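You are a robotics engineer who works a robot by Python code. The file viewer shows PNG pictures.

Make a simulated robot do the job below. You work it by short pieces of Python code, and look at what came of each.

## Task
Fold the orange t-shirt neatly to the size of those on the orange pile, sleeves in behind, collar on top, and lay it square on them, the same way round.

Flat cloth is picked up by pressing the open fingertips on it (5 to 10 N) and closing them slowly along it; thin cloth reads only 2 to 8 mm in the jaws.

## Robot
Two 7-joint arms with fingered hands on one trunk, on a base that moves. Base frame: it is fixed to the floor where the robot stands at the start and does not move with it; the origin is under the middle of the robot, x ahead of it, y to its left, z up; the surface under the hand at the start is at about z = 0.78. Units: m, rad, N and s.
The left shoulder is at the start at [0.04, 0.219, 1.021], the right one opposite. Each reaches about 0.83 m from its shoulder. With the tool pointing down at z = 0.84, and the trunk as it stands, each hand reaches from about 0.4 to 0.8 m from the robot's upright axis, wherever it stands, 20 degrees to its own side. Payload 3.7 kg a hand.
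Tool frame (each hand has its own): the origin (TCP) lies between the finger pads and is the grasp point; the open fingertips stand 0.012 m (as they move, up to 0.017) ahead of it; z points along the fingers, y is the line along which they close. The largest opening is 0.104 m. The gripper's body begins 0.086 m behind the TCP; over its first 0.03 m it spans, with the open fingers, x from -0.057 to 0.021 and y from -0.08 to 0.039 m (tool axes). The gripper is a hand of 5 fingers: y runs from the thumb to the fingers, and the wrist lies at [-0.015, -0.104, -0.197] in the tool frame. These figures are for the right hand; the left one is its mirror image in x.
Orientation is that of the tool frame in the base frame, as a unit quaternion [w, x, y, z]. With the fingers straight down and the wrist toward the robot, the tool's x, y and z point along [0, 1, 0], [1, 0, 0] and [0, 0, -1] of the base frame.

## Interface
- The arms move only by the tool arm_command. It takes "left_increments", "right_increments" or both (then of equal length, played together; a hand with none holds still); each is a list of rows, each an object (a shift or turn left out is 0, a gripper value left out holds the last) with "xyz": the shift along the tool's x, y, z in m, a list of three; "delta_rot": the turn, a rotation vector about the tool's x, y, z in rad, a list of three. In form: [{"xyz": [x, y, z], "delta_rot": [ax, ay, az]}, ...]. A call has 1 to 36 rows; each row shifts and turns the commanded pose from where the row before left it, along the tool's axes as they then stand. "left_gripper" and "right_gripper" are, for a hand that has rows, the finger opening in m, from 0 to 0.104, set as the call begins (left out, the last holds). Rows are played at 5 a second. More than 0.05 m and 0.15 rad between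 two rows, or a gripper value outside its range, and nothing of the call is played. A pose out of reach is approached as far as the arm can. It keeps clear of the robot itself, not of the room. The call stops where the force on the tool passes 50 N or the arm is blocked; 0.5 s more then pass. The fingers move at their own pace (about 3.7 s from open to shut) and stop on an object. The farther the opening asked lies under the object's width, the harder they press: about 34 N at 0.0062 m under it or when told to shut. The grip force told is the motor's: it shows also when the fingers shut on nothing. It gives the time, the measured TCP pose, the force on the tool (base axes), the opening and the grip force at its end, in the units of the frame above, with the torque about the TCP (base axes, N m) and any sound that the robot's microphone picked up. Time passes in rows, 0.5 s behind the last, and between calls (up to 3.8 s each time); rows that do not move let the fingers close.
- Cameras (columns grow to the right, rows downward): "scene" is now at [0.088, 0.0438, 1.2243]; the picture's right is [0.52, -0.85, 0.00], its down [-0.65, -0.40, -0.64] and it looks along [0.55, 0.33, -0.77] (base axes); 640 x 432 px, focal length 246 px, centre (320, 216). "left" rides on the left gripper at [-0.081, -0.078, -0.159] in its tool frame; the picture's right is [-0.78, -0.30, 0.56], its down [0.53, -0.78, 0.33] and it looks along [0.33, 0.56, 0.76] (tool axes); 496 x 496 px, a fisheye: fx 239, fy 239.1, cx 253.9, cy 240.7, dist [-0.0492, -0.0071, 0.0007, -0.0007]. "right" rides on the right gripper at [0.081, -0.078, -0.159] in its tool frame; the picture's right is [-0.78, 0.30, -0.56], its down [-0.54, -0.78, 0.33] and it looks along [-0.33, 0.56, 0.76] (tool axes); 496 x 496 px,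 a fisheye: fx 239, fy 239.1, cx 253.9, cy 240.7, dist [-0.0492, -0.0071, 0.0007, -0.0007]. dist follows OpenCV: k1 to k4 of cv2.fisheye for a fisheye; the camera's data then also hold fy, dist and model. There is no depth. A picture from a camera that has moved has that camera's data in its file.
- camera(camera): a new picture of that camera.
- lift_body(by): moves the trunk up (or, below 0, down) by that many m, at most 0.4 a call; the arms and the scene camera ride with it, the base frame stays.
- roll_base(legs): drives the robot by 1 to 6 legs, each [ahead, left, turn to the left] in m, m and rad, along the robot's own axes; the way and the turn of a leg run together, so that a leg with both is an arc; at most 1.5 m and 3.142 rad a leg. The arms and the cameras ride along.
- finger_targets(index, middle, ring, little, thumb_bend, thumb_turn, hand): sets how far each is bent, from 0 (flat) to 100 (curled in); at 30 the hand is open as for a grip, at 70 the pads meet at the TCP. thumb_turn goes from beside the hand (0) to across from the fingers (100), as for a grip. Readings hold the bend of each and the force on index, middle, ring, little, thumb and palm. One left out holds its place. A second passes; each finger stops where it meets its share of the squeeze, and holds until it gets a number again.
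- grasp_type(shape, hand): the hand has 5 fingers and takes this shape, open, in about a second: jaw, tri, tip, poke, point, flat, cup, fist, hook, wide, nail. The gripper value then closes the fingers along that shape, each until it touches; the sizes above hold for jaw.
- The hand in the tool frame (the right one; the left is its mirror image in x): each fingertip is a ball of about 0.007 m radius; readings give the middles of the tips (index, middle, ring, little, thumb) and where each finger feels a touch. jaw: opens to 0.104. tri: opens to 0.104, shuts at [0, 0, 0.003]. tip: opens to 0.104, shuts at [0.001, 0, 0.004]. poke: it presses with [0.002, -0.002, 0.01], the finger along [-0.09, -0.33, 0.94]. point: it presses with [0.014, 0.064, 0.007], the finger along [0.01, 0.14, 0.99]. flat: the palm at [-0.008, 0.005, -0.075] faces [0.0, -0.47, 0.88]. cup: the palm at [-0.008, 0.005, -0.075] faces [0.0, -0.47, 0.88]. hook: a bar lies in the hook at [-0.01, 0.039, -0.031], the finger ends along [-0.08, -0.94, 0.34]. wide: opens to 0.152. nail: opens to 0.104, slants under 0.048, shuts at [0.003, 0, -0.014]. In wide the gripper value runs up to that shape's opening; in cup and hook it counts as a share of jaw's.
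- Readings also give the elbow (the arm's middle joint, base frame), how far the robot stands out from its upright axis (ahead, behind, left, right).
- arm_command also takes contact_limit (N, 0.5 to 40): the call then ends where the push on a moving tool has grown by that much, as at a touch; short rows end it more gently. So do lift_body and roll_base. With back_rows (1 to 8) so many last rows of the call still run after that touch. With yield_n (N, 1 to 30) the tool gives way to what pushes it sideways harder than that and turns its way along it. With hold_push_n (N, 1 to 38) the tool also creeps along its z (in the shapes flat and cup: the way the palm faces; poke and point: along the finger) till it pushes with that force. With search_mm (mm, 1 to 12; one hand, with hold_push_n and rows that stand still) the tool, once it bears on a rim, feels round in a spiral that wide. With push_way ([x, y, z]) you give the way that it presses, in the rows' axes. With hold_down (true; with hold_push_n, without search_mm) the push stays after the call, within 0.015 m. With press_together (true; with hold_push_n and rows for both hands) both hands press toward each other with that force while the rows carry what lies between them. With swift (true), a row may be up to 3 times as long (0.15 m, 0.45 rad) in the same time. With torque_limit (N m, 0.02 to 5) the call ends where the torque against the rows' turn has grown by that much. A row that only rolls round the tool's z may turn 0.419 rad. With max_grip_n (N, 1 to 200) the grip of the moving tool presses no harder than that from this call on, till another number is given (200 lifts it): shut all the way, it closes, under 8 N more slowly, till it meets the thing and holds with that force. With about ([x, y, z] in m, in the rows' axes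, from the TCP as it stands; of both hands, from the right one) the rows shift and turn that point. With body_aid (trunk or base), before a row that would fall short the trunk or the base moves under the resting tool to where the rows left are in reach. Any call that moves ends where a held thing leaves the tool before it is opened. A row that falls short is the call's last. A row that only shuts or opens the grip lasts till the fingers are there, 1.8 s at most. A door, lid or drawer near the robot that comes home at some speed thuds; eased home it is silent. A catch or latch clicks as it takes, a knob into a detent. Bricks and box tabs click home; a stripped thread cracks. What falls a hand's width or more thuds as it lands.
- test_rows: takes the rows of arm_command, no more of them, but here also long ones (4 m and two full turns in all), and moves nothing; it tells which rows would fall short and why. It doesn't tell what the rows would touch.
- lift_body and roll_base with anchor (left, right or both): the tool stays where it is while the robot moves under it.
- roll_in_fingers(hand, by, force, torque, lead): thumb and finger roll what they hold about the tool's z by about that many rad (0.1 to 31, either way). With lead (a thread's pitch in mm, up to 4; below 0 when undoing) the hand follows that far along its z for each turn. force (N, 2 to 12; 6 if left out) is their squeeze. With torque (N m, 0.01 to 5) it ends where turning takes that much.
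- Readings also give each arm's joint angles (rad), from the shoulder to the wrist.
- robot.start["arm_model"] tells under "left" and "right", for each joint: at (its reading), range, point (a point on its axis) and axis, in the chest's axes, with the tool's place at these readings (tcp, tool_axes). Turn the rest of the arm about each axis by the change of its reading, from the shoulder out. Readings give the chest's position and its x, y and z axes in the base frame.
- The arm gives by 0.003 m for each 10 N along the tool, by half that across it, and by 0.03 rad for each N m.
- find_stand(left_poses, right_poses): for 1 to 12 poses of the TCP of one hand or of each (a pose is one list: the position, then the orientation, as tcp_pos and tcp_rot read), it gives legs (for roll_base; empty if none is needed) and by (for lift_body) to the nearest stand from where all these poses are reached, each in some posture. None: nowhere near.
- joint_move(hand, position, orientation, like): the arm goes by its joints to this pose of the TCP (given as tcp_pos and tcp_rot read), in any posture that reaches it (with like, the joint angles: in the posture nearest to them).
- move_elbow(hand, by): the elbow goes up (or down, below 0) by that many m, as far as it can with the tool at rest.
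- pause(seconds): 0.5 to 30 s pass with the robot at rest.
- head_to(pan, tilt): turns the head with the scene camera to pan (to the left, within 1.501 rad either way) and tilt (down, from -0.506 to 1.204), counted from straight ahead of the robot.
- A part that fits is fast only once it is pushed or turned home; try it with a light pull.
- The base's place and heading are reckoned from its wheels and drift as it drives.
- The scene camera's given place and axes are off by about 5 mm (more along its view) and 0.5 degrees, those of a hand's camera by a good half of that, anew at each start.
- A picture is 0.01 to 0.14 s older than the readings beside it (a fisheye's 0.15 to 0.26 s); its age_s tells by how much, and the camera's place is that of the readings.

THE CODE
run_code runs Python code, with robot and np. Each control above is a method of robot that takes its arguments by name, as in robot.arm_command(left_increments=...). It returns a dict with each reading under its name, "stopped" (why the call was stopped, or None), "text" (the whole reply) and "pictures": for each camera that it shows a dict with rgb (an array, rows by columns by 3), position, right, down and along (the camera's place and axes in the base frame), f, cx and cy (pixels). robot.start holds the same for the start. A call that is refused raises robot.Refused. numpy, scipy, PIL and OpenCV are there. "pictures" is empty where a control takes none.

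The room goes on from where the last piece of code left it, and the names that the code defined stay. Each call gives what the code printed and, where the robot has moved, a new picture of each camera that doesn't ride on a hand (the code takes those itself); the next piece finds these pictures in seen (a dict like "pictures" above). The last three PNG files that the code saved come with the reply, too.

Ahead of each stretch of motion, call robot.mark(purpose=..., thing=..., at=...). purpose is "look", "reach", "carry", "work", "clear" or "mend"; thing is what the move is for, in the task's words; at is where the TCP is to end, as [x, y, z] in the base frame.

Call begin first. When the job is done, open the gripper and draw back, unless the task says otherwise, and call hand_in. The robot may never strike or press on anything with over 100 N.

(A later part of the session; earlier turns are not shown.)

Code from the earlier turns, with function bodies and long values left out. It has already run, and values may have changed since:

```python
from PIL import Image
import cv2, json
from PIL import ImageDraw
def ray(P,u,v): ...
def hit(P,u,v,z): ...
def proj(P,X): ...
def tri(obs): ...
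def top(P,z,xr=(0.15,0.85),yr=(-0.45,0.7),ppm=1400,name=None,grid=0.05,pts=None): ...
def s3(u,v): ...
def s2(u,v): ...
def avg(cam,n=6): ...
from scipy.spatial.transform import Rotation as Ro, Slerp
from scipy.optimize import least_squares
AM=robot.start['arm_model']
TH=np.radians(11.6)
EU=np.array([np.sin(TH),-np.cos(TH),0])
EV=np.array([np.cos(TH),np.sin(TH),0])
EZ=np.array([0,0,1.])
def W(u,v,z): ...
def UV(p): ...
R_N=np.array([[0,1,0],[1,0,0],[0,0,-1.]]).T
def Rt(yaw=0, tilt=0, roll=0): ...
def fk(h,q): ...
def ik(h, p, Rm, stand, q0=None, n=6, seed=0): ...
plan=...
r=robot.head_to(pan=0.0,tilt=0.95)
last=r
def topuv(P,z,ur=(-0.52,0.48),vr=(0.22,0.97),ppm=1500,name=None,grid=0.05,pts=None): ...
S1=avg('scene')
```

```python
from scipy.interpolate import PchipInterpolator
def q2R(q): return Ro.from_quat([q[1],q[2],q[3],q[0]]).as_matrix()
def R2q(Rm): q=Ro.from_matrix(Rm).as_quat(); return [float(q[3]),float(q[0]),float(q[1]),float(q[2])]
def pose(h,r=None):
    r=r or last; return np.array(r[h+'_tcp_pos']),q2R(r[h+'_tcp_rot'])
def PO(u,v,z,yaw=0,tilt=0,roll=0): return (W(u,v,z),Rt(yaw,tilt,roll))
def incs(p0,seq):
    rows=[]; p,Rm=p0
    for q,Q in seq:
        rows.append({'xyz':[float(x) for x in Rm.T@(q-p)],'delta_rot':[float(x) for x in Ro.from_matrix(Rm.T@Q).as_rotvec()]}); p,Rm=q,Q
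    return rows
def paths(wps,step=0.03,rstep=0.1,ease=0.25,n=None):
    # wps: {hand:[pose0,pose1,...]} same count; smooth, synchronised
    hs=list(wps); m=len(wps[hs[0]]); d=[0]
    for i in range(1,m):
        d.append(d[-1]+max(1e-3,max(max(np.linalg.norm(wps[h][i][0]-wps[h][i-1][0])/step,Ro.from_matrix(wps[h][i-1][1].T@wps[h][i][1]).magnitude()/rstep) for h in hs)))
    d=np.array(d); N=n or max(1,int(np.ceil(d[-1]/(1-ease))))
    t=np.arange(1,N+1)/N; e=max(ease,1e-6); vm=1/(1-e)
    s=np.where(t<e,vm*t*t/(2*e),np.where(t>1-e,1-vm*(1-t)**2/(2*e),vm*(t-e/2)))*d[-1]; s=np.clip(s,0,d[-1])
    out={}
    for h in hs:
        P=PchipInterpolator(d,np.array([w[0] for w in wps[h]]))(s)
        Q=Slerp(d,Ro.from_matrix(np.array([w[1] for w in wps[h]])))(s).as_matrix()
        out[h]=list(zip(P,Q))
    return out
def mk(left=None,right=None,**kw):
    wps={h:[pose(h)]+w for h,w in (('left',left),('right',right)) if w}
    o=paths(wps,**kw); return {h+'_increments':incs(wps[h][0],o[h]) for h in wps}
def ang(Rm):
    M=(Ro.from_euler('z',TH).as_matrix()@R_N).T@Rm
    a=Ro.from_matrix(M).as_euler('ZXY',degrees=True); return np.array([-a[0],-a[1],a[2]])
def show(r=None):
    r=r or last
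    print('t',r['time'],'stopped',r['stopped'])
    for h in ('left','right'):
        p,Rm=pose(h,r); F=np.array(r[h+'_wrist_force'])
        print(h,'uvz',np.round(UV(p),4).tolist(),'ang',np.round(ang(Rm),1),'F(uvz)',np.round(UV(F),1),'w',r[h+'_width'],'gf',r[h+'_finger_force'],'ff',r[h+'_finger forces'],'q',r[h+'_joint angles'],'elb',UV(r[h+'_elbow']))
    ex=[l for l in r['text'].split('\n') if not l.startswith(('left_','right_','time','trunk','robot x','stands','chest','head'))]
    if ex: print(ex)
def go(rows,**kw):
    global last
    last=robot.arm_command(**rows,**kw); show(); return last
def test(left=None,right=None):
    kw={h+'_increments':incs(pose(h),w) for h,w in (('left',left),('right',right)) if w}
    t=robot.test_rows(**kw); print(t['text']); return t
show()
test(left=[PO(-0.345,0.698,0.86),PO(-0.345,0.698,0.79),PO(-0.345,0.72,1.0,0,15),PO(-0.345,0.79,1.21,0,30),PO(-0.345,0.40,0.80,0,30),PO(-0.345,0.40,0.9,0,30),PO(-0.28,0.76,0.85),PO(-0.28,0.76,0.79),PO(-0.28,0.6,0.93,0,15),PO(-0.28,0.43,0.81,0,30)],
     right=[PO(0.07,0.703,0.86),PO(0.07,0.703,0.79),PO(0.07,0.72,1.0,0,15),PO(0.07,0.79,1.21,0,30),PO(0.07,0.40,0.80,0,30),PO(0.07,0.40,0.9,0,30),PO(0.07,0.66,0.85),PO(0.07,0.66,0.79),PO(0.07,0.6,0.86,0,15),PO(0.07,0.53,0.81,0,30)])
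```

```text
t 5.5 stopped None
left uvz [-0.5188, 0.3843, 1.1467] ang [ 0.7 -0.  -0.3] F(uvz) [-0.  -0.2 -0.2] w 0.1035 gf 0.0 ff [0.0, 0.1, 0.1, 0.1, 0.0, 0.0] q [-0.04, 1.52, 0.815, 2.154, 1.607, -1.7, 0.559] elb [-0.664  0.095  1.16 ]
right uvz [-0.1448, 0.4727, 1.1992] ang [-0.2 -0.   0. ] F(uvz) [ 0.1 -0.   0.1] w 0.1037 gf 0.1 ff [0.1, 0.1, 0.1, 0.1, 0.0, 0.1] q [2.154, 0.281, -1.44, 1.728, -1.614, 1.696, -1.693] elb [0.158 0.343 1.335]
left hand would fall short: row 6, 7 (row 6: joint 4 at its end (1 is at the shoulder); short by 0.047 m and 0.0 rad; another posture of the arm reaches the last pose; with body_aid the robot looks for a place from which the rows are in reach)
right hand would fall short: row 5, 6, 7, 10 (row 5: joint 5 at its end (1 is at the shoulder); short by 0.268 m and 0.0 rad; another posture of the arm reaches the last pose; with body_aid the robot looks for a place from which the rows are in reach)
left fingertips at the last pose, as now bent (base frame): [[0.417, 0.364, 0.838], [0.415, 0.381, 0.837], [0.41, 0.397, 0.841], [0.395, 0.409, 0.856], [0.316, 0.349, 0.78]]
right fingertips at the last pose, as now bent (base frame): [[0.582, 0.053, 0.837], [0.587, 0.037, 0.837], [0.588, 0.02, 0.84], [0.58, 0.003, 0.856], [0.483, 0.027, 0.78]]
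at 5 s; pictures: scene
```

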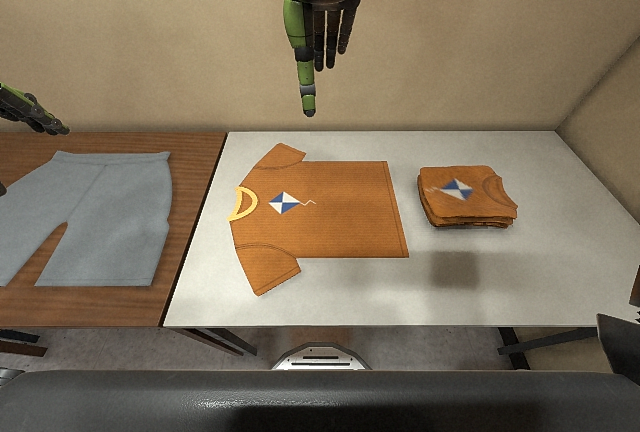

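```python
def stand(r=None):
    r=r or last; c=UV(r['chest position']); return (c[0],c[1],np.degrees(r['robot x, y, heading'][2]-TH),c[2])
print(stand())
def fkw(h,q,st=None):
    st=st or stand(); c=W(st[0],st[1],st[3]); Rc=Ro.from_euler('z',TH+np.radians(st[2])).as_matrix()
    a,b,pts=fk(h,q); return Rc@a+c,Rc@b,pts@Rc.T+c
p,Rm=PO(0.06,0.65,0.97)
o=ik('right',p,Rm,stand(),q0=[1.0,0.54,-1.08,1.17,0.68,-0.97,0.645],n=1)[0]; print(o)
qa=np.array(last['right_joint angles']); qb=o[1]
for s in np.linspace(0,1,11):
    a,b,pts=fkw('right',qa+(qb-qa)*s); print(round(s,1),UV(a),UV(b[:,2]),'elb',UV(pts[3]),'wr',UV(pts[5]))
```

```text
(np.float64(-0.13011014534618465), np.float64(0.04549142862116671), np.float64(0.4321136977472869), np.float64(1.1612))
(np.float64(7.843528749053263e-05), array([ 1.479,  0.718, -1.418,  1.575,  1.001, -1.248,  0.916]), array([0.282, 0.339, 1.141]))
0.0 [-0.143  0.472  1.2  ] [-0.004  0.001 -1.   ] elb [0.158 0.345 1.335] wr [-0.128  0.368  1.397]
0.1 [-0.206  0.439  1.188] [-0.426 -0.288 -0.858] elb [0.171 0.353 1.315] wr [-0.111  0.394  1.385]
0.2 [-0.257  0.415  1.218] [-0.764 -0.454 -0.458] elb [0.185 0.359 1.295] wr [-0.093  0.42   1.37 ]
0.3 [-0.283  0.425  1.275] [-0.93  -0.363  0.055] elb [0.198 0.364 1.275] wr [-0.074  0.444  1.352]
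0.4 [-0.278  0.475  1.33 ] [-0.886 -0.012  0.464] elb [0.21  0.366 1.255] wr [-0.055  0.466  1.331]
0.5 [-0.242  0.555  1.354] [-0.665  0.462  0.587] elb [0.223 0.366 1.234] wr [-0.034  0.486  1.308]
0.6 [-0.182  0.642  1.332] [-0.359  0.854  0.378] elb [0.236 0.365 1.214] wr [-0.014  0.504  1.283]
0.7 [-0.111  0.708  1.264] [-0.081  0.995 -0.062] elb [0.248 0.361 1.195] wr [0.008 0.519 1.256]
0.8 [-0.042  0.733  1.165] [ 0.082  0.836 -0.543] elb [0.26  0.355 1.176] wr [0.03  0.531 1.227]
0.9 [0.017 0.712 1.059] [ 0.099  0.455 -0.885] elb [0.271 0.348 1.158] wr [0.052 0.54  1.198]
1.0 [0.06 0.65 0.97] [-0.  0. -1.] elb [0.282 0.339 1.141] wr [0.075 0.546 1.167]
at 5 s; pictures: none, as the robot has not moved
```

```python
robot.mark(purpose="reach",thing="orange t-shirt",at=[float(x) for x in W(0.07,0.703,0.79)])
last=robot.joint_move(hand='right',position=[float(x) for x in p],orientation=R2q(Rm),like=[float(x) for x in qb]); show()
test(left=[PO(-0.345,0.698,0.86),PO(-0.345,0.698,0.79),PO(-0.345,0.72,1.0,0,15),PO(-0.345,0.79,1.21,0,30),PO(-0.345,0.44,0.80,0,30),PO(-0.345,0.42,0.84,0,10),PO(-0.28,0.76,0.85),PO(-0.28,0.76,0.79),PO(-0.28,0.6,0.93,0,15),PO(-0.28,0.45,0.81,0,30)],
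     right=[PO(0.07,0.703,0.86),PO(0.07,0.703,0.79),PO(0.07,0.72,1.0,0,15),PO(0.07,0.79,1.21,0,30),PO(0.07,0.44,0.80,0,30),PO(0.07,0.42,0.84,0,10),PO(0.07,0.66,0.85),PO(0.07,0.66,0.79),PO(0.07,0.6,0.86,0,15),PO(0.07,0.53,0.81,0,30)])
```

```text
t 11.1 stopped None
left uvz [-0.5185, 0.3843, 1.1468] ang [ 0.7 -0.  -0.3] F(uvz) [-0.  -0.1  0.1] w 0.1035 gf 0.0 ff [0.0, 0.0, 0.0, 0.0, 0.0, 0.0] q [-0.037, 1.52, 0.817, 2.15, 1.609, -1.703, 0.555] elb [-0.665  0.094  1.158]
right uvz [0.0591, 0.6497, 0.9701] ang [-0.2 -0.2 -0.3] F(uvz) [-0.2 -0.1  0.1] w 0.1039 gf 0.0 ff [0.0, 0.0, 0.0, 0.0, 0.0, 0.0] q [1.436, 0.707, -1.346, 1.576, 0.974, -1.29, 0.894] elb [0.281 0.338 1.131]
every row is in reach
left fingertips at the last pose, as now bent (base frame): [[0.436, 0.368, 0.838], [0.434, 0.385, 0.837], [0.43, 0.401, 0.841], [0.415, 0.414, 0.856], [0.335, 0.353, 0.78]]
right fingertips at the last pose, as now bent (base frame): [[0.584, 0.054, 0.836], [0.588, 0.038, 0.836], [0.591, 0.021, 0.839], [0.582, 0.004, 0.854], [0.485, 0.028, 0.778]]
at 11 s; pictures: scene
```

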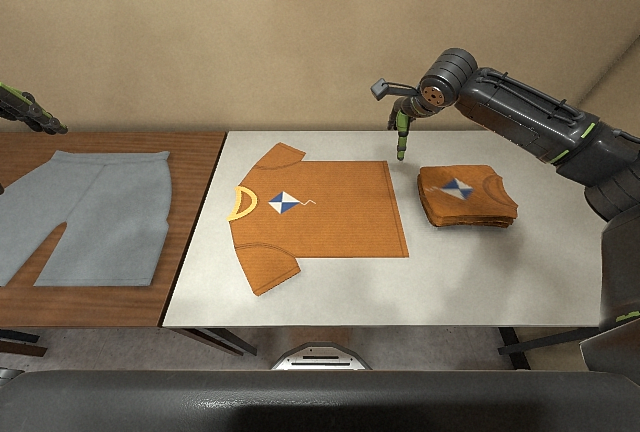

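```python
go(mk(left=[PO(-0.37,0.64,0.92),PO(-0.345,0.698,0.82)],right=[PO(0.068,0.693,0.87),PO(0.07,0.703,0.82)],step=0.045),left_gripper=0.06,right_gripper=0.06)
def hands(name='h.png',n=2):
    global HL,HR
    HL=avg('left',n); HR=avg('right',n)
    Image.fromarray(np.hstack([HL['rgb'],HR['rgb']])).resize((1984,992),Image.BICUBIC).save(name)
def tips(h,r=None):
    r=r or last; p,Rm=pose(h,r); return np.array([UV(p+Rm@np.array(t)) for t in r[h+'_fingertips']])
hands()
print(tips('left'),tips('right'),last['left_fingertips'])
topuv(HL,0.78,ur=(-0.5,-0.1),vr=(0.5,0.92),ppm=2000,name='t0.png',pts=tips('left'))
topuv(HR,0.78,ur=(-0.2,0.2),vr=(0.5,0.92),ppm=2000,name='t1.png',pts=tips('right'))
```

```text
t 16.2 stopped None
left uvz [-0.3439, 0.6978, 0.8218] ang [-0.2 -0.   0. ] F(uvz) [-0.2 -0.4 -0.2] w 0.0588 gf 0.2 ff [0.0, 0.0, 0.1, 0.0, 0.0, 0.1] q [0.913, 0.454, -0.803, 1.199, 0.567, -1.126, 0.504] elb [-0.475  0.321  0.995]
right uvz [0.0709, 0.7042, 0.8202] ang [0.  0.2 0.1] F(uvz) [-0.  -0.1  0. ] w 0.0602 gf 0.1 ff [0.1, 0.0, 0.0, 0.0, 0.0, 0.0] q [1.222, 0.553, -1.426, 1.175, 0.852, -0.918, 0.815] elb [0.239 0.351 1.069]
["left joints allow a turn about the tool's z of: [1.047, -1.396]", "right joints allow a turn about the tool's z of: [1.222, -1.047]"]
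[[-0.338  0.735  0.818]
 [-0.355  0.735  0.819]
 [-0.371  0.735  0.822]
 [-0.386  0.737  0.834]
 [-0.344  0.66   0.818]] [[0.066 0.741 0.816]
 [0.082 0.741 0.817]
 [0.097 0.743 0.821]
 [0.112 0.742 0.831]
 [0.072 0.666 0.817]] [[-0.0055, 0.0373, 0.004], [0.0108, 0.0376, 0.0033], [0.0268, 0.0374, -0.0004], [0.042, 0.0393, -0.012], [0.0, -0.0381, 0.0034]]
at 16 s; pictures: scene, h.png, t0.png, t1.png
```

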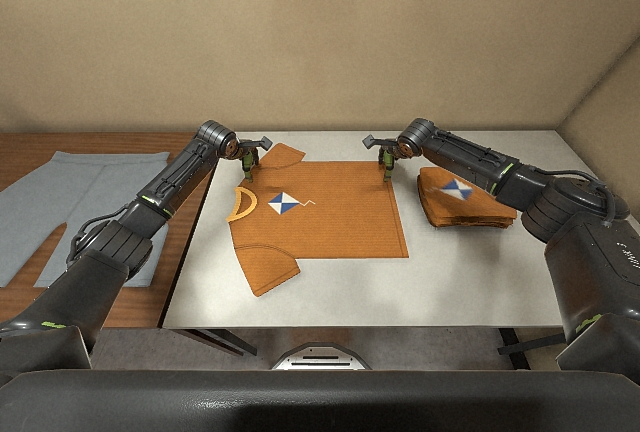

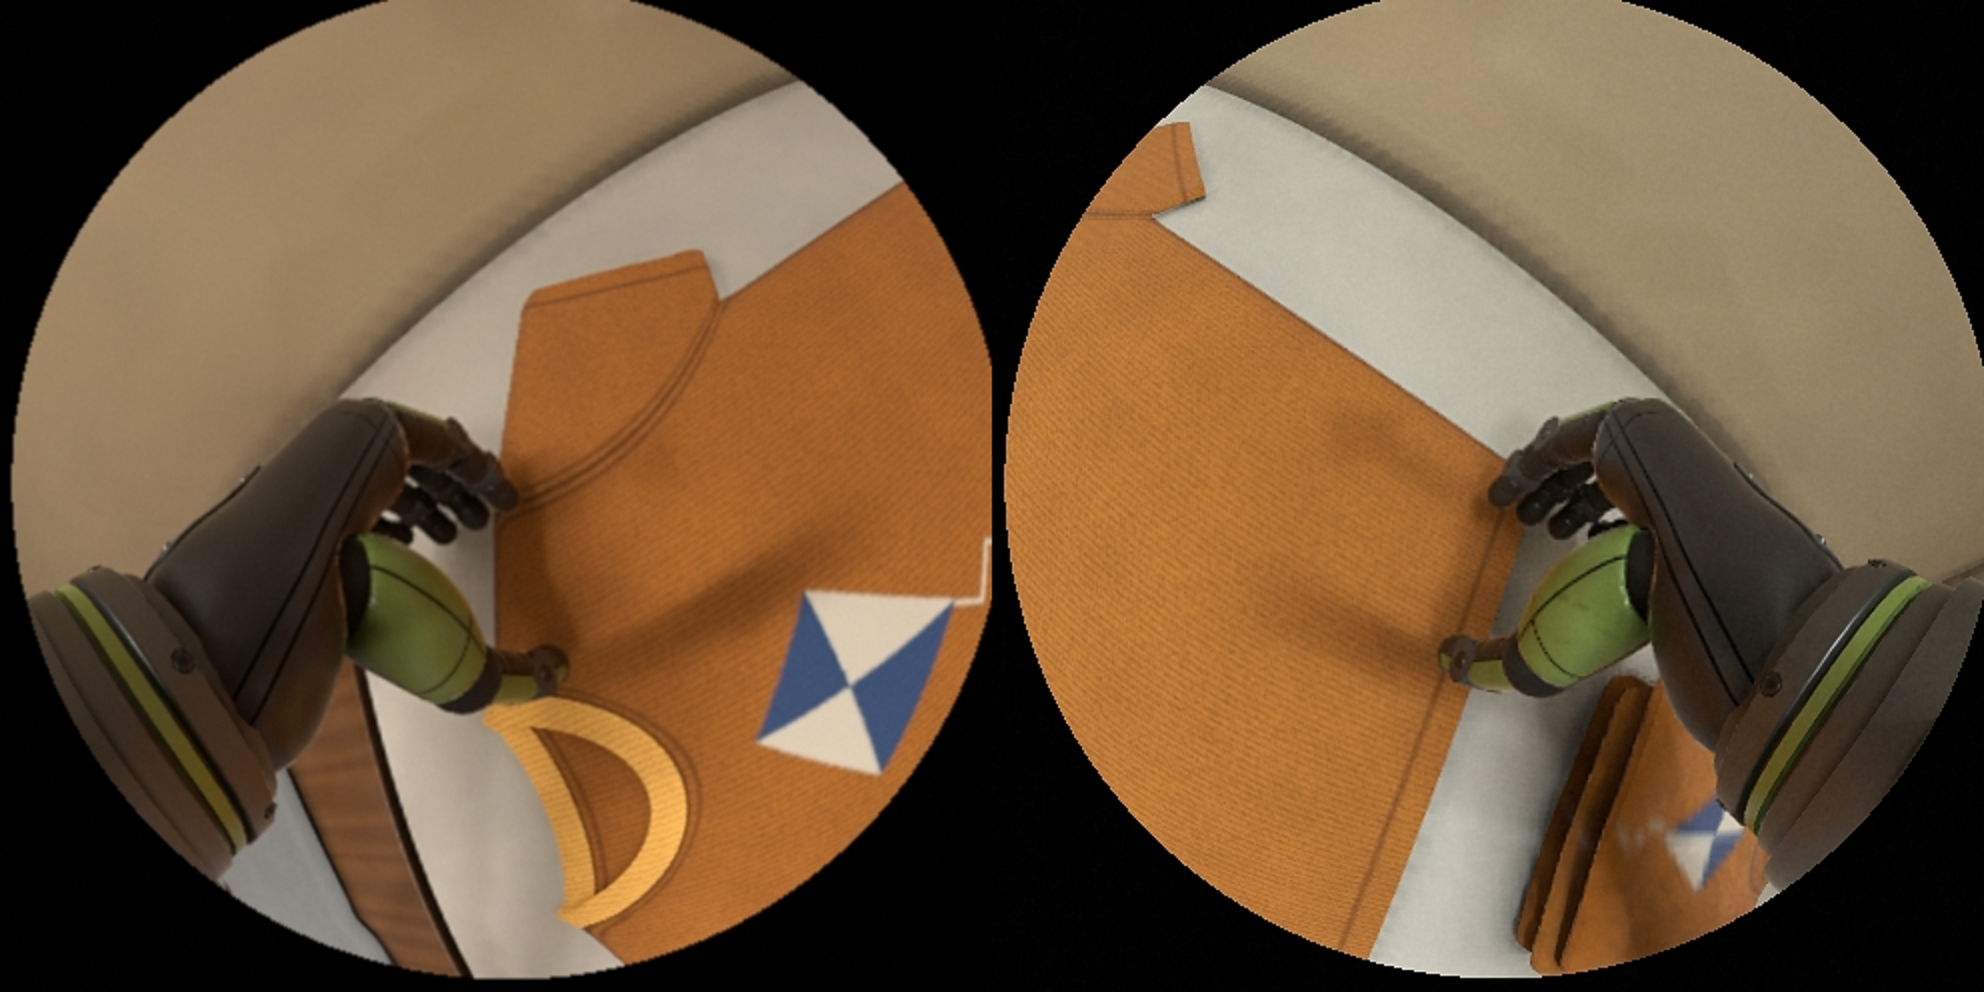

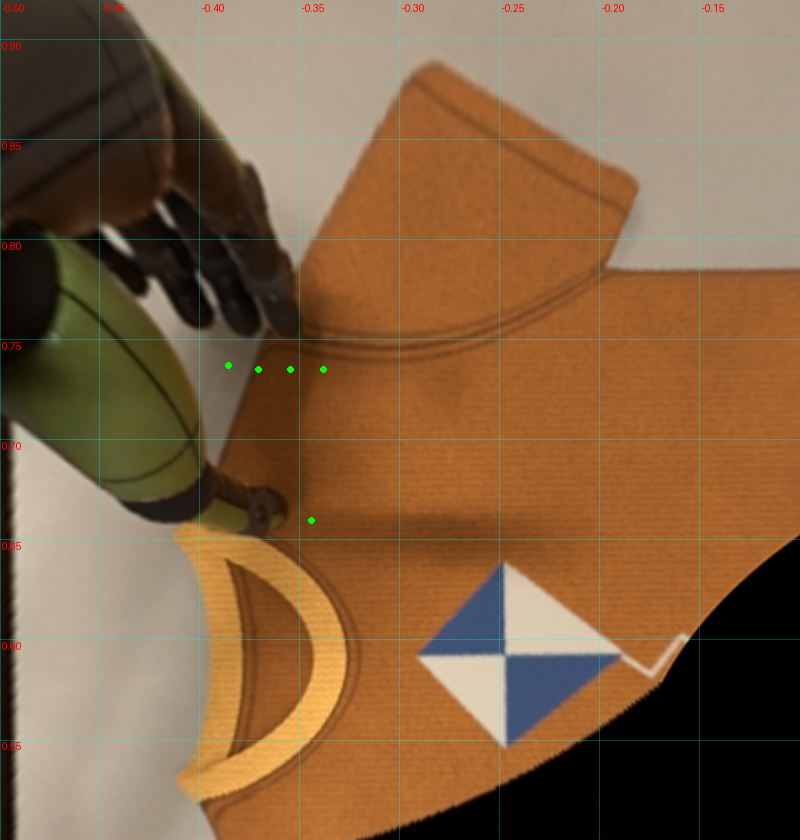

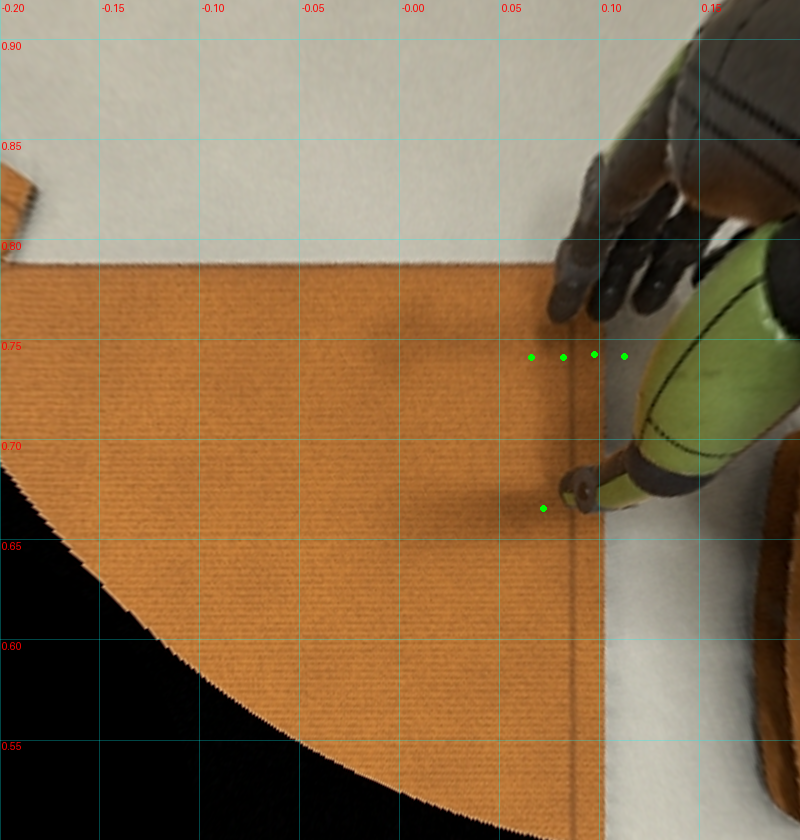

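```python
go(mk(left=[PO(-0.346,0.692,0.804)],right=[PO(0.072,0.699,0.802)],n=3),contact_limit=4)
Z={'xyz':[0,0,0]}
def still(n,hs=('left','right')): return {h+'_increments':[dict(Z) for _ in range(n)] for h in hs}
go(still(7),hold_push_n=7)
hands()
```

```text
t 18.1 stopped None
left uvz [-0.3465, 0.6914, 0.8037] ang [ 0.3 -0.1 -0.1] F(uvz) [-0.1  0.2 -0.2] w 0.0588 gf 0.1 ff [0.0, 0.1, 0.0, 0.0, 0.0, 0.0] q [0.878, 0.459, -0.803, 1.203, 0.546, -1.098, 0.522] elb [-0.476  0.314  0.987]
right uvz [0.071, 0.699, 0.8023] ang [0.  0.2 0.1] F(uvz) [ 0.   0.  -0.1] w 0.0602 gf 0.1 ff [0.0, 0.0, 0.0, 0.0, 0.0, 0.0] q [1.189, 0.553, -1.429, 1.173, 0.82, -0.892, 0.836] elb [0.24  0.347 1.06 ]
["left joints allow a turn about the tool's z of: [1.047, -1.396]", "right joints allow a turn about the tool's z of: [1.222, -1.047]"]
t 20.0 stopped None
left uvz [-0.3463, 0.6922, 0.7955] ang [ 0.4  0.2 -0. ] F(uvz) [-0.2 -0.3  8.5] w 0.0621 gf 0.1 ff [0.0, 0.0, 0.0, 0.0, 0.0, 0.0] q [0.869, 0.447, -0.805, 1.169, 0.538, -1.066, 0.515] elb [-0.472  0.314  0.984]
right uvz [0.0712, 0.6997, 0.7938] ang [0.  0.5 0.1] F(uvz) [ 0.1 -1.8  7.8] w 0.0605 gf 0.1 ff [0.0, 0.0, 0.1, 0.1, 0.1, 0.1] q [1.171, 0.538, -1.428, 1.14, 0.812, -0.866, 0.831] elb [0.235 0.348 1.055]
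["left joints allow a turn about the tool's z of: [1.047, -1.396]", "right joints allow a turn about the tool's z of: [1.222, -1.047]"]
at 20 s; pictures: scene, h.png
```

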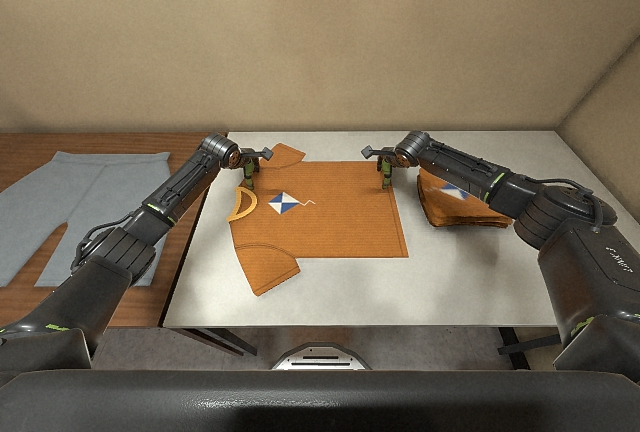

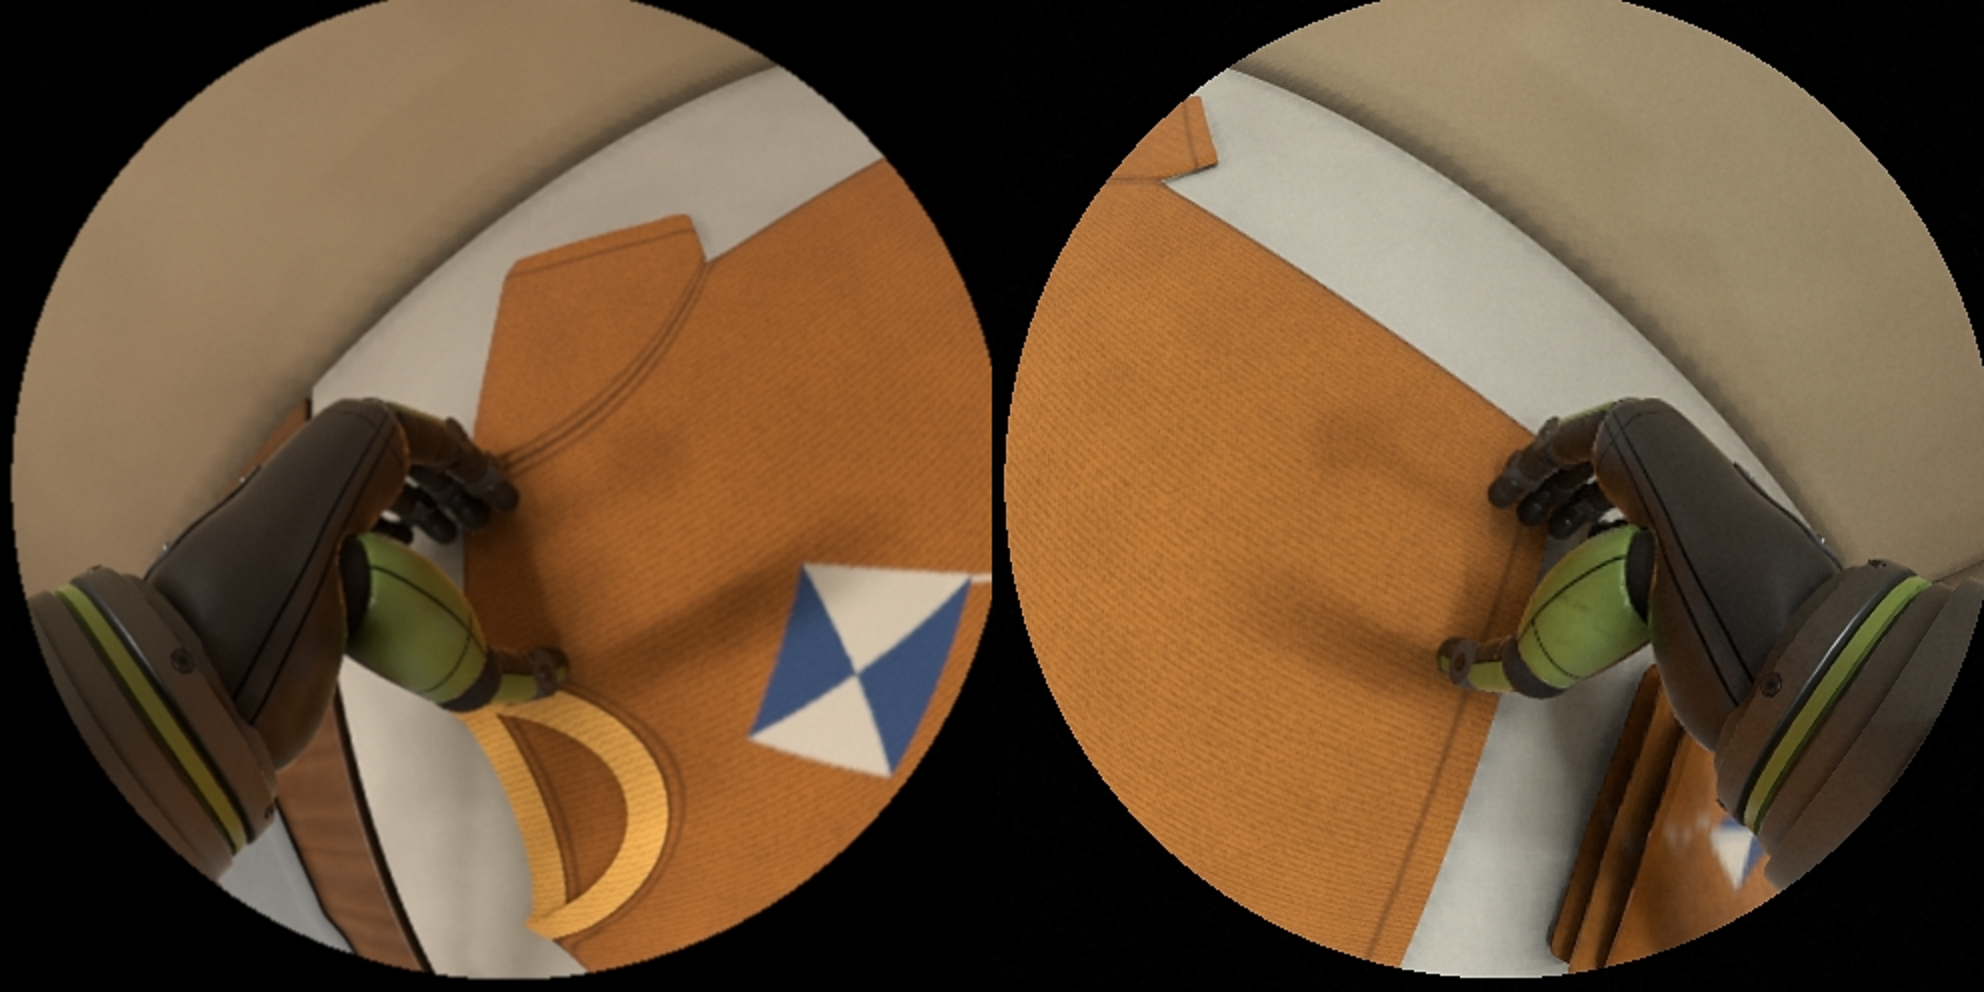

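```python
robot.mark(purpose="work",thing="orange t-shirt",at=[float(x) for x in W(0.072,0.699,0.794)])
go(still(13),hold_push_n=7,left_gripper=0.0,right_gripper=0.0)
hands(); print(last['left_fingertips'],last['right_fingertips'])
```

```text
t 25.4 stopped None
left uvz [-0.3453, 0.6924, 0.796] ang [0.3 0.3 0.1] F(uvz) [ 1.1 -0.   7. ] w 0.0 gf 34.1 ff [0.0, 0.1, 0.0, 0.0, 0.0, 0.0] q [0.869, 0.445, -0.805, 1.175, 0.538, -1.066, 0.515] elb [-0.472  0.314  0.984]
right uvz [0.0702, 0.6991, 0.7935] ang [0.  0.1 0.4] F(uvz) [-0.8 -0.5  7.1] w 0.0 gf 33.2 ff [0.0, 0.0, 0.1, 0.1, 0.0, 0.1] q [1.169, 0.539, -1.424, 1.141, 0.817, -0.867, 0.827] elb [0.236 0.348 1.055]
["left joints allow a turn about the tool's z of: [1.047, -1.396]", "right joints allow a turn about the tool's z of: [1.222, -1.047]"]
[[-0.0053, 0.0023, 0.0048], [0.0107, 0.0011, 0.0039], [0.0264, 0.0002, 0.001], [0.0421, 0.0017, -0.012], [0.0008, -0.0114, 0.0032]] [[0.0059, 0.0024, 0.0036], [-0.0113, -0.0004, 0.0032], [-0.0274, -0.0008, -0.0003], [-0.0433, 0.0384, -0.0114], [0.0012, -0.0115, 0.0022]]
at 25 s; pictures: scene, h.png
```

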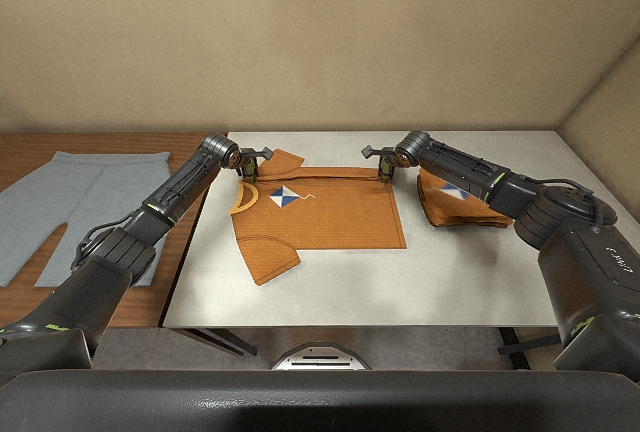

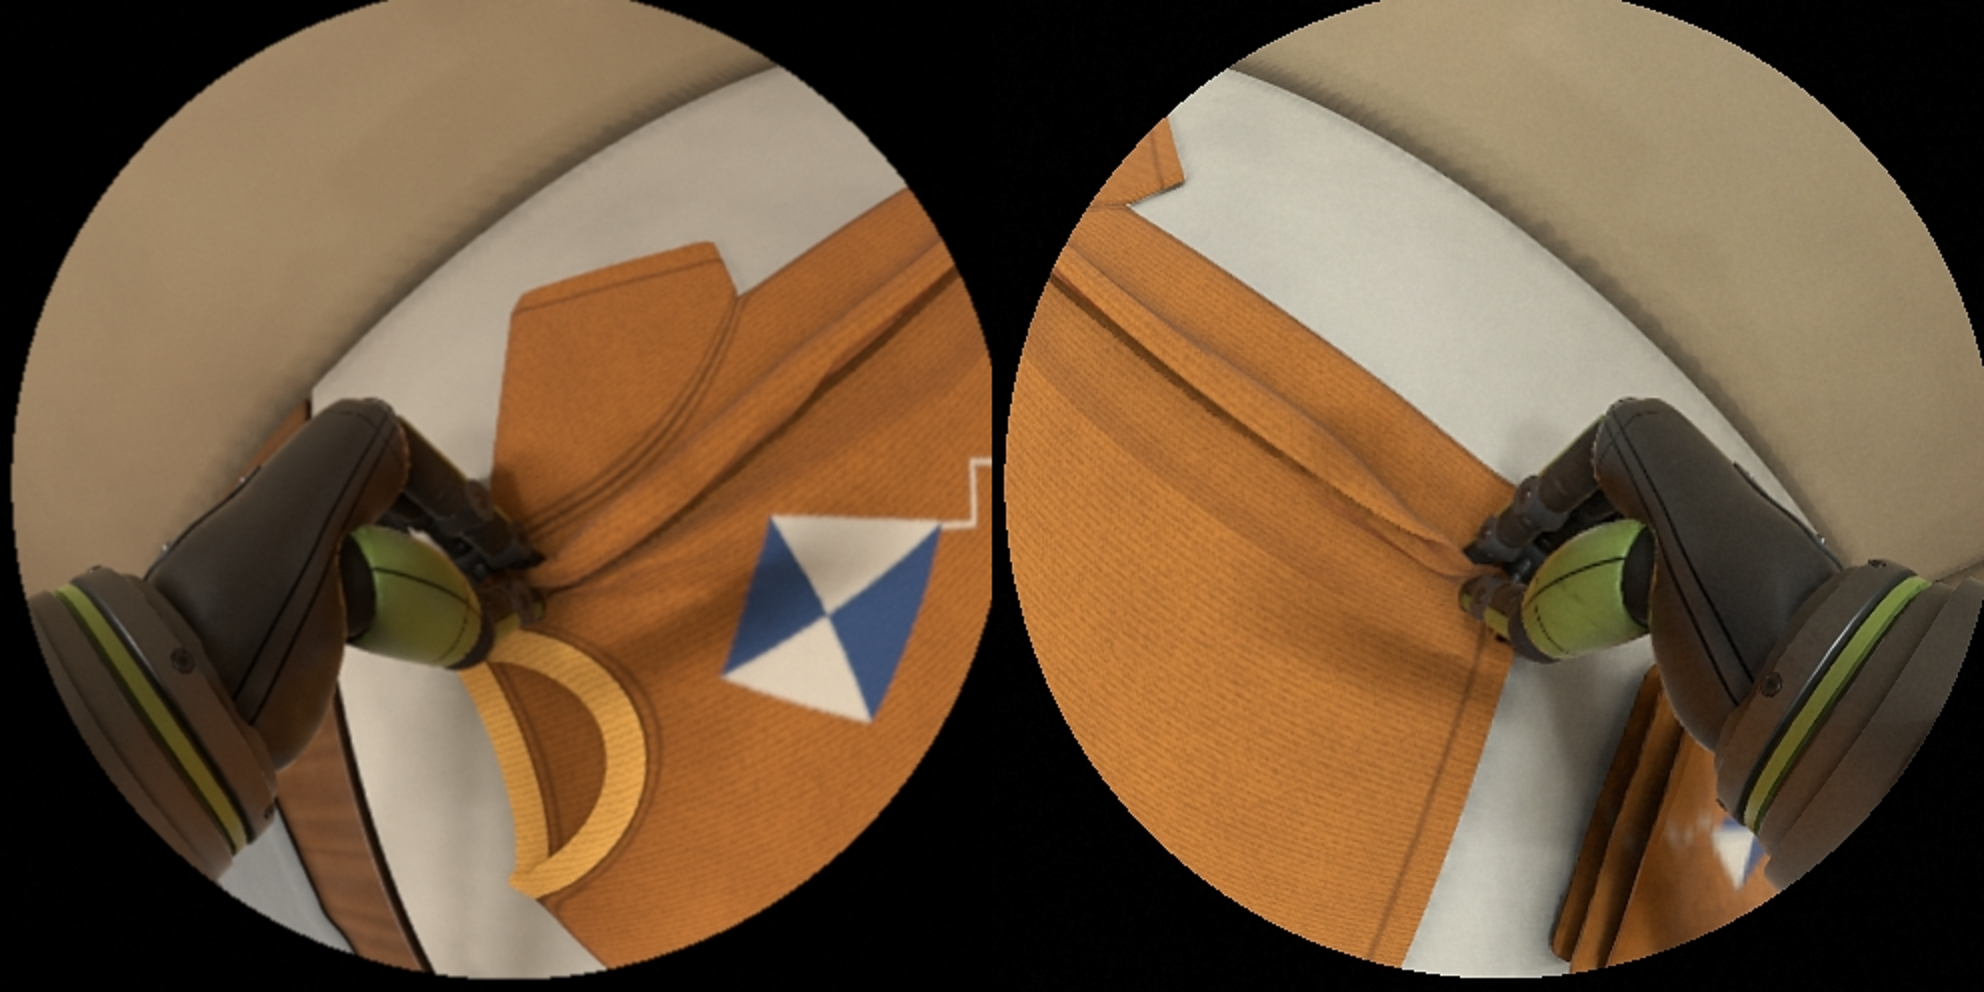

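```python
robot.mark(purpose="work",thing="orange t-shirt",at=[float(x) for x in W(0.072,0.79,1.21)])
go(mk(left=[PO(-0.347,0.692,0.90,0,6)],right=[PO(0.073,0.695,0.898,0,6)],step=0.018))
hands(); 
def crop(P,box,s,name): Image.fromarray(P['rgb'][box[1]:box[3],box[0]:box[2]]).resize((int((box[2]-box[0])*s),int((box[3]-box[1])*s)),Image.BICUBIC).save(name)
S=avg('scene',3); crop(S,(190,90,470,300),5,'t0.png')
```

```text
t 27.8 stopped None
left uvz [-0.348, 0.6917, 0.895] ang [0.  5.5 0. ] F(uvz) [ 0.7 -0.1 -0.4] w 0.0 gf 34.6 ff [0.0, 0.1, 0.1, 0.0, 0.0, 0.1] q [0.93, 0.529, -0.744, 1.419, 0.548, -1.237, 0.553] elb [-0.497  0.316  1.006]
right uvz [0.0728, 0.6944, 0.8934] ang [ 0.   5.9 -0.4] F(uvz) [-0.6 -0.2 -0.4] w 0.0 gf 33.8 ff [0.1, 0.0, 0.0, 0.0, 0.0, 0.1] q [1.29, 0.667, -1.386, 1.424, 0.775, -1.03, 0.915] elb [0.271 0.339 1.093]
["left joints allow a turn about the tool's z of: [1.396, -1.745]", "right joints allow a turn about the tool's z of: [1.745, -1.396]"]
at 28 s; pictures: scene, h.png, t0.png
```

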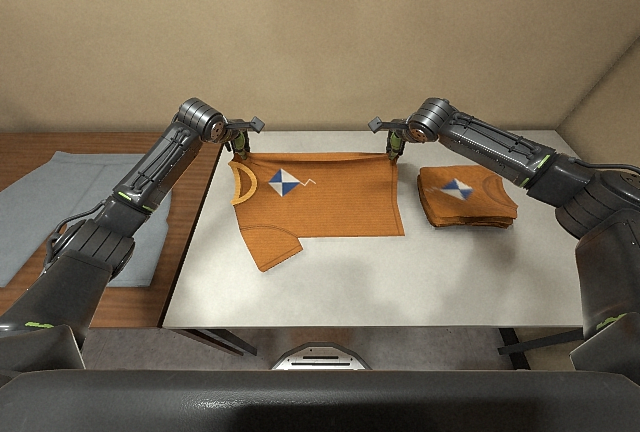

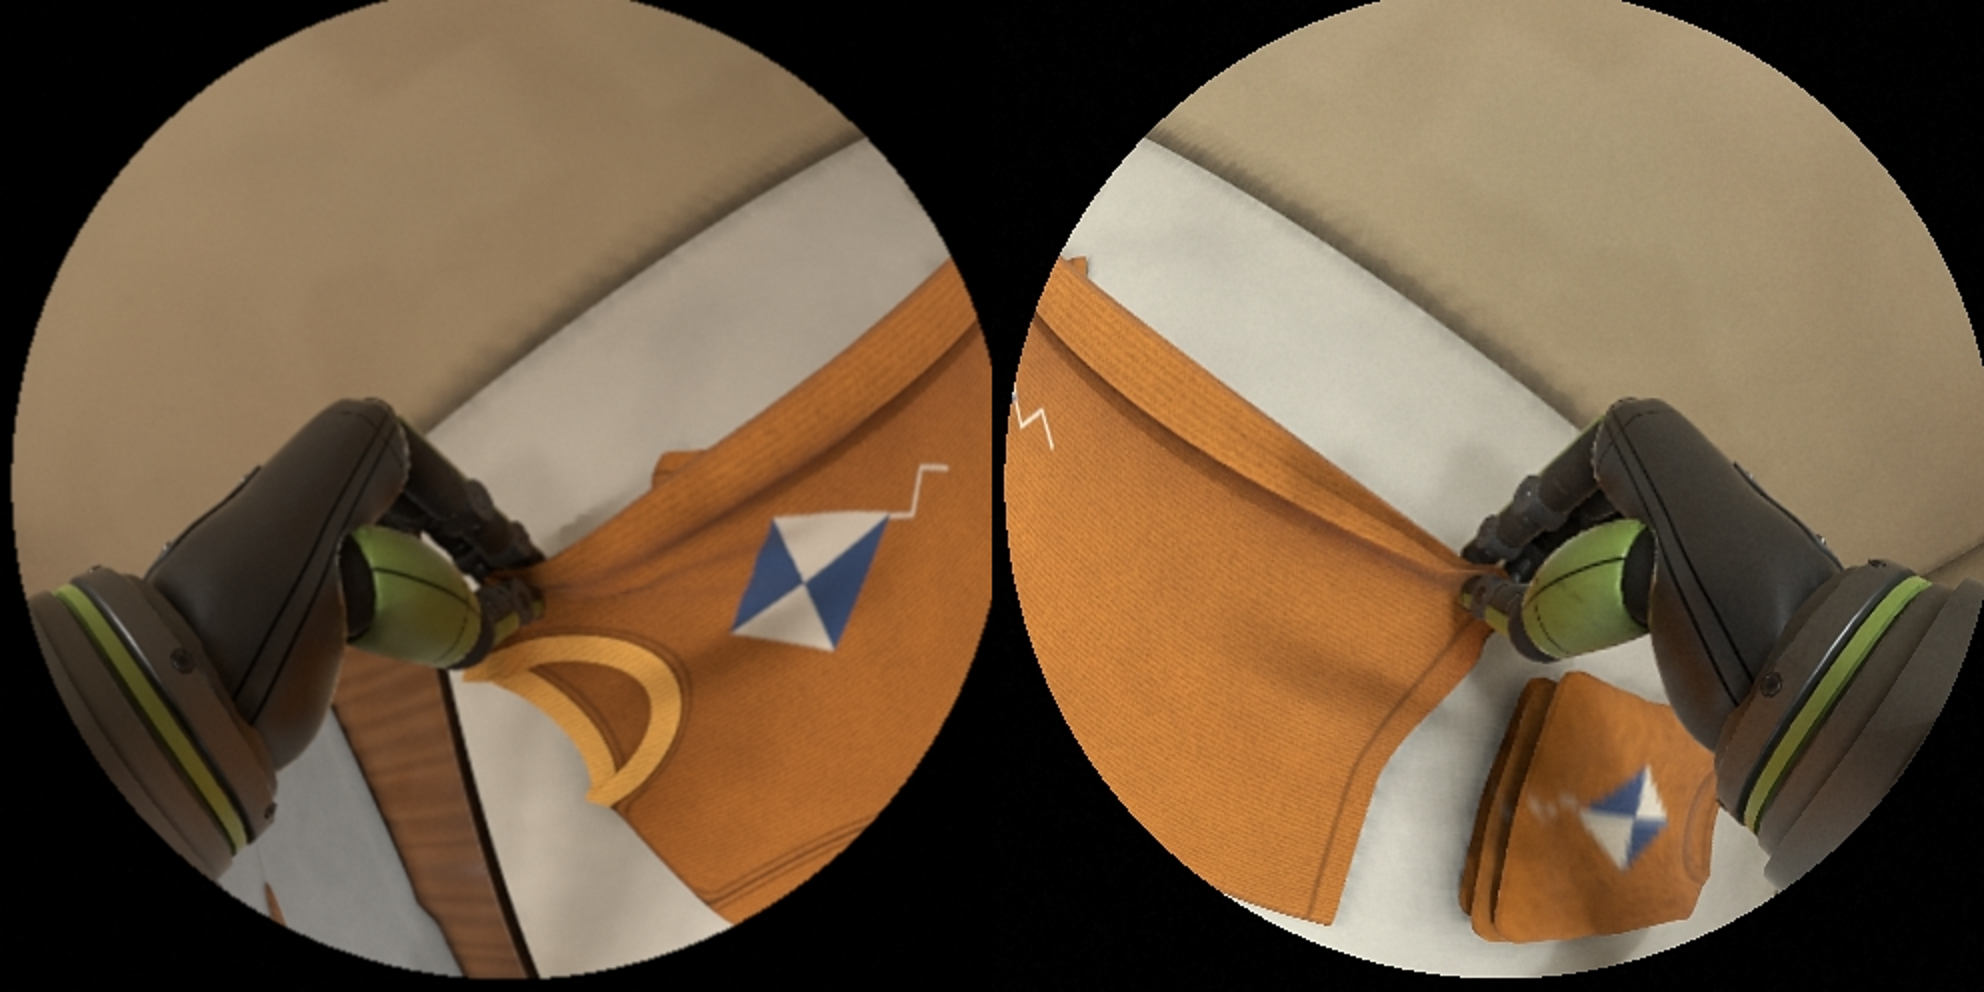

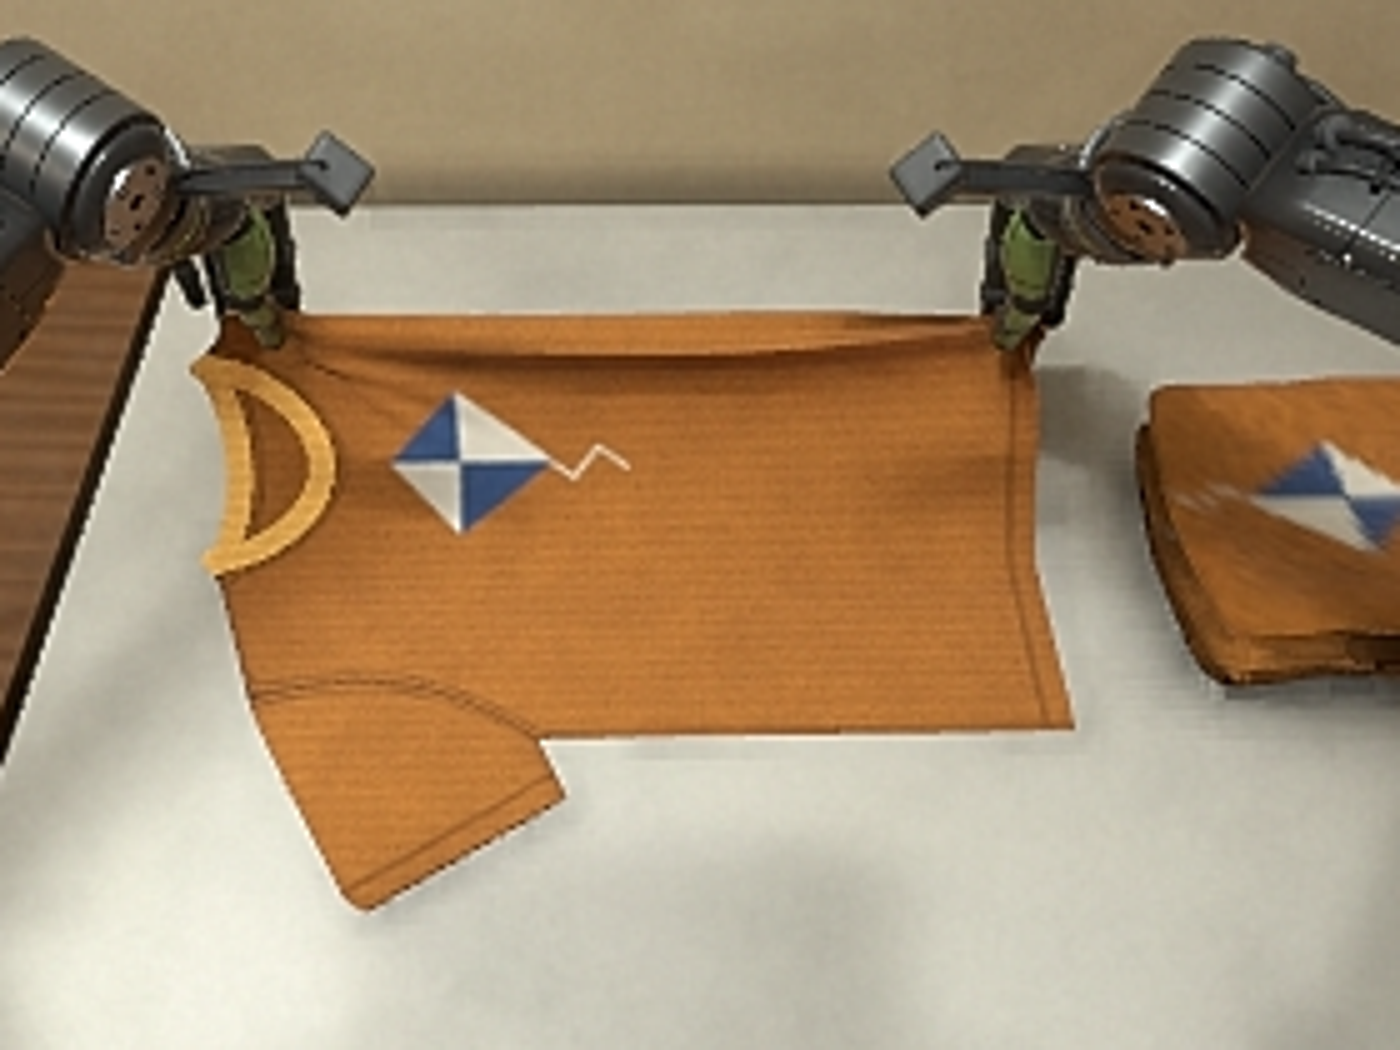

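```python
go(mk(left=[PO(-0.348,0.71,1.05,0,16),PO(-0.348,0.785,1.185,0,26)],right=[PO(0.073,0.712,1.05,0,16),PO(0.073,0.787,1.185,0,26)],step=0.028))
hands()
S=avg('scene',3); crop(S,(140,0,500,280),4,'t0.png')
```

```text
t 31.6 stopped None
left uvz [-0.3483, 0.7835, 1.1854] ang [-0.  26.3 -0. ] F(uvz) [ 0.9 -0.2 -0.5] w 0.0 gf 33.8 ff [0.0, 0.1, 0.0, 0.1, 0.0, 0.1] q [1.454, 0.377, -0.663, 1.119, 0.541, -1.229, 0.38] elb [-0.455  0.381  1.142]
right uvz [0.0737, 0.7882, 1.1845] ang [-0.1 25.9  0.3] F(uvz) [-1.  -0.2 -0.8] w 0.0 gf 34.1 ff [0.0, 0.0, 0.1, 0.1, 0.1, 0.0] q [1.695, 0.501, -1.223, 1.1, 0.862, -1.054, 0.642] elb [0.225 0.37  1.203]
["left joints allow a turn about the tool's z of: [0.873, -1.222]", "right joints allow a turn about the tool's z of: [1.222, -0.873]"]
at 32 s; pictures: scene, h.png, t0.png
```

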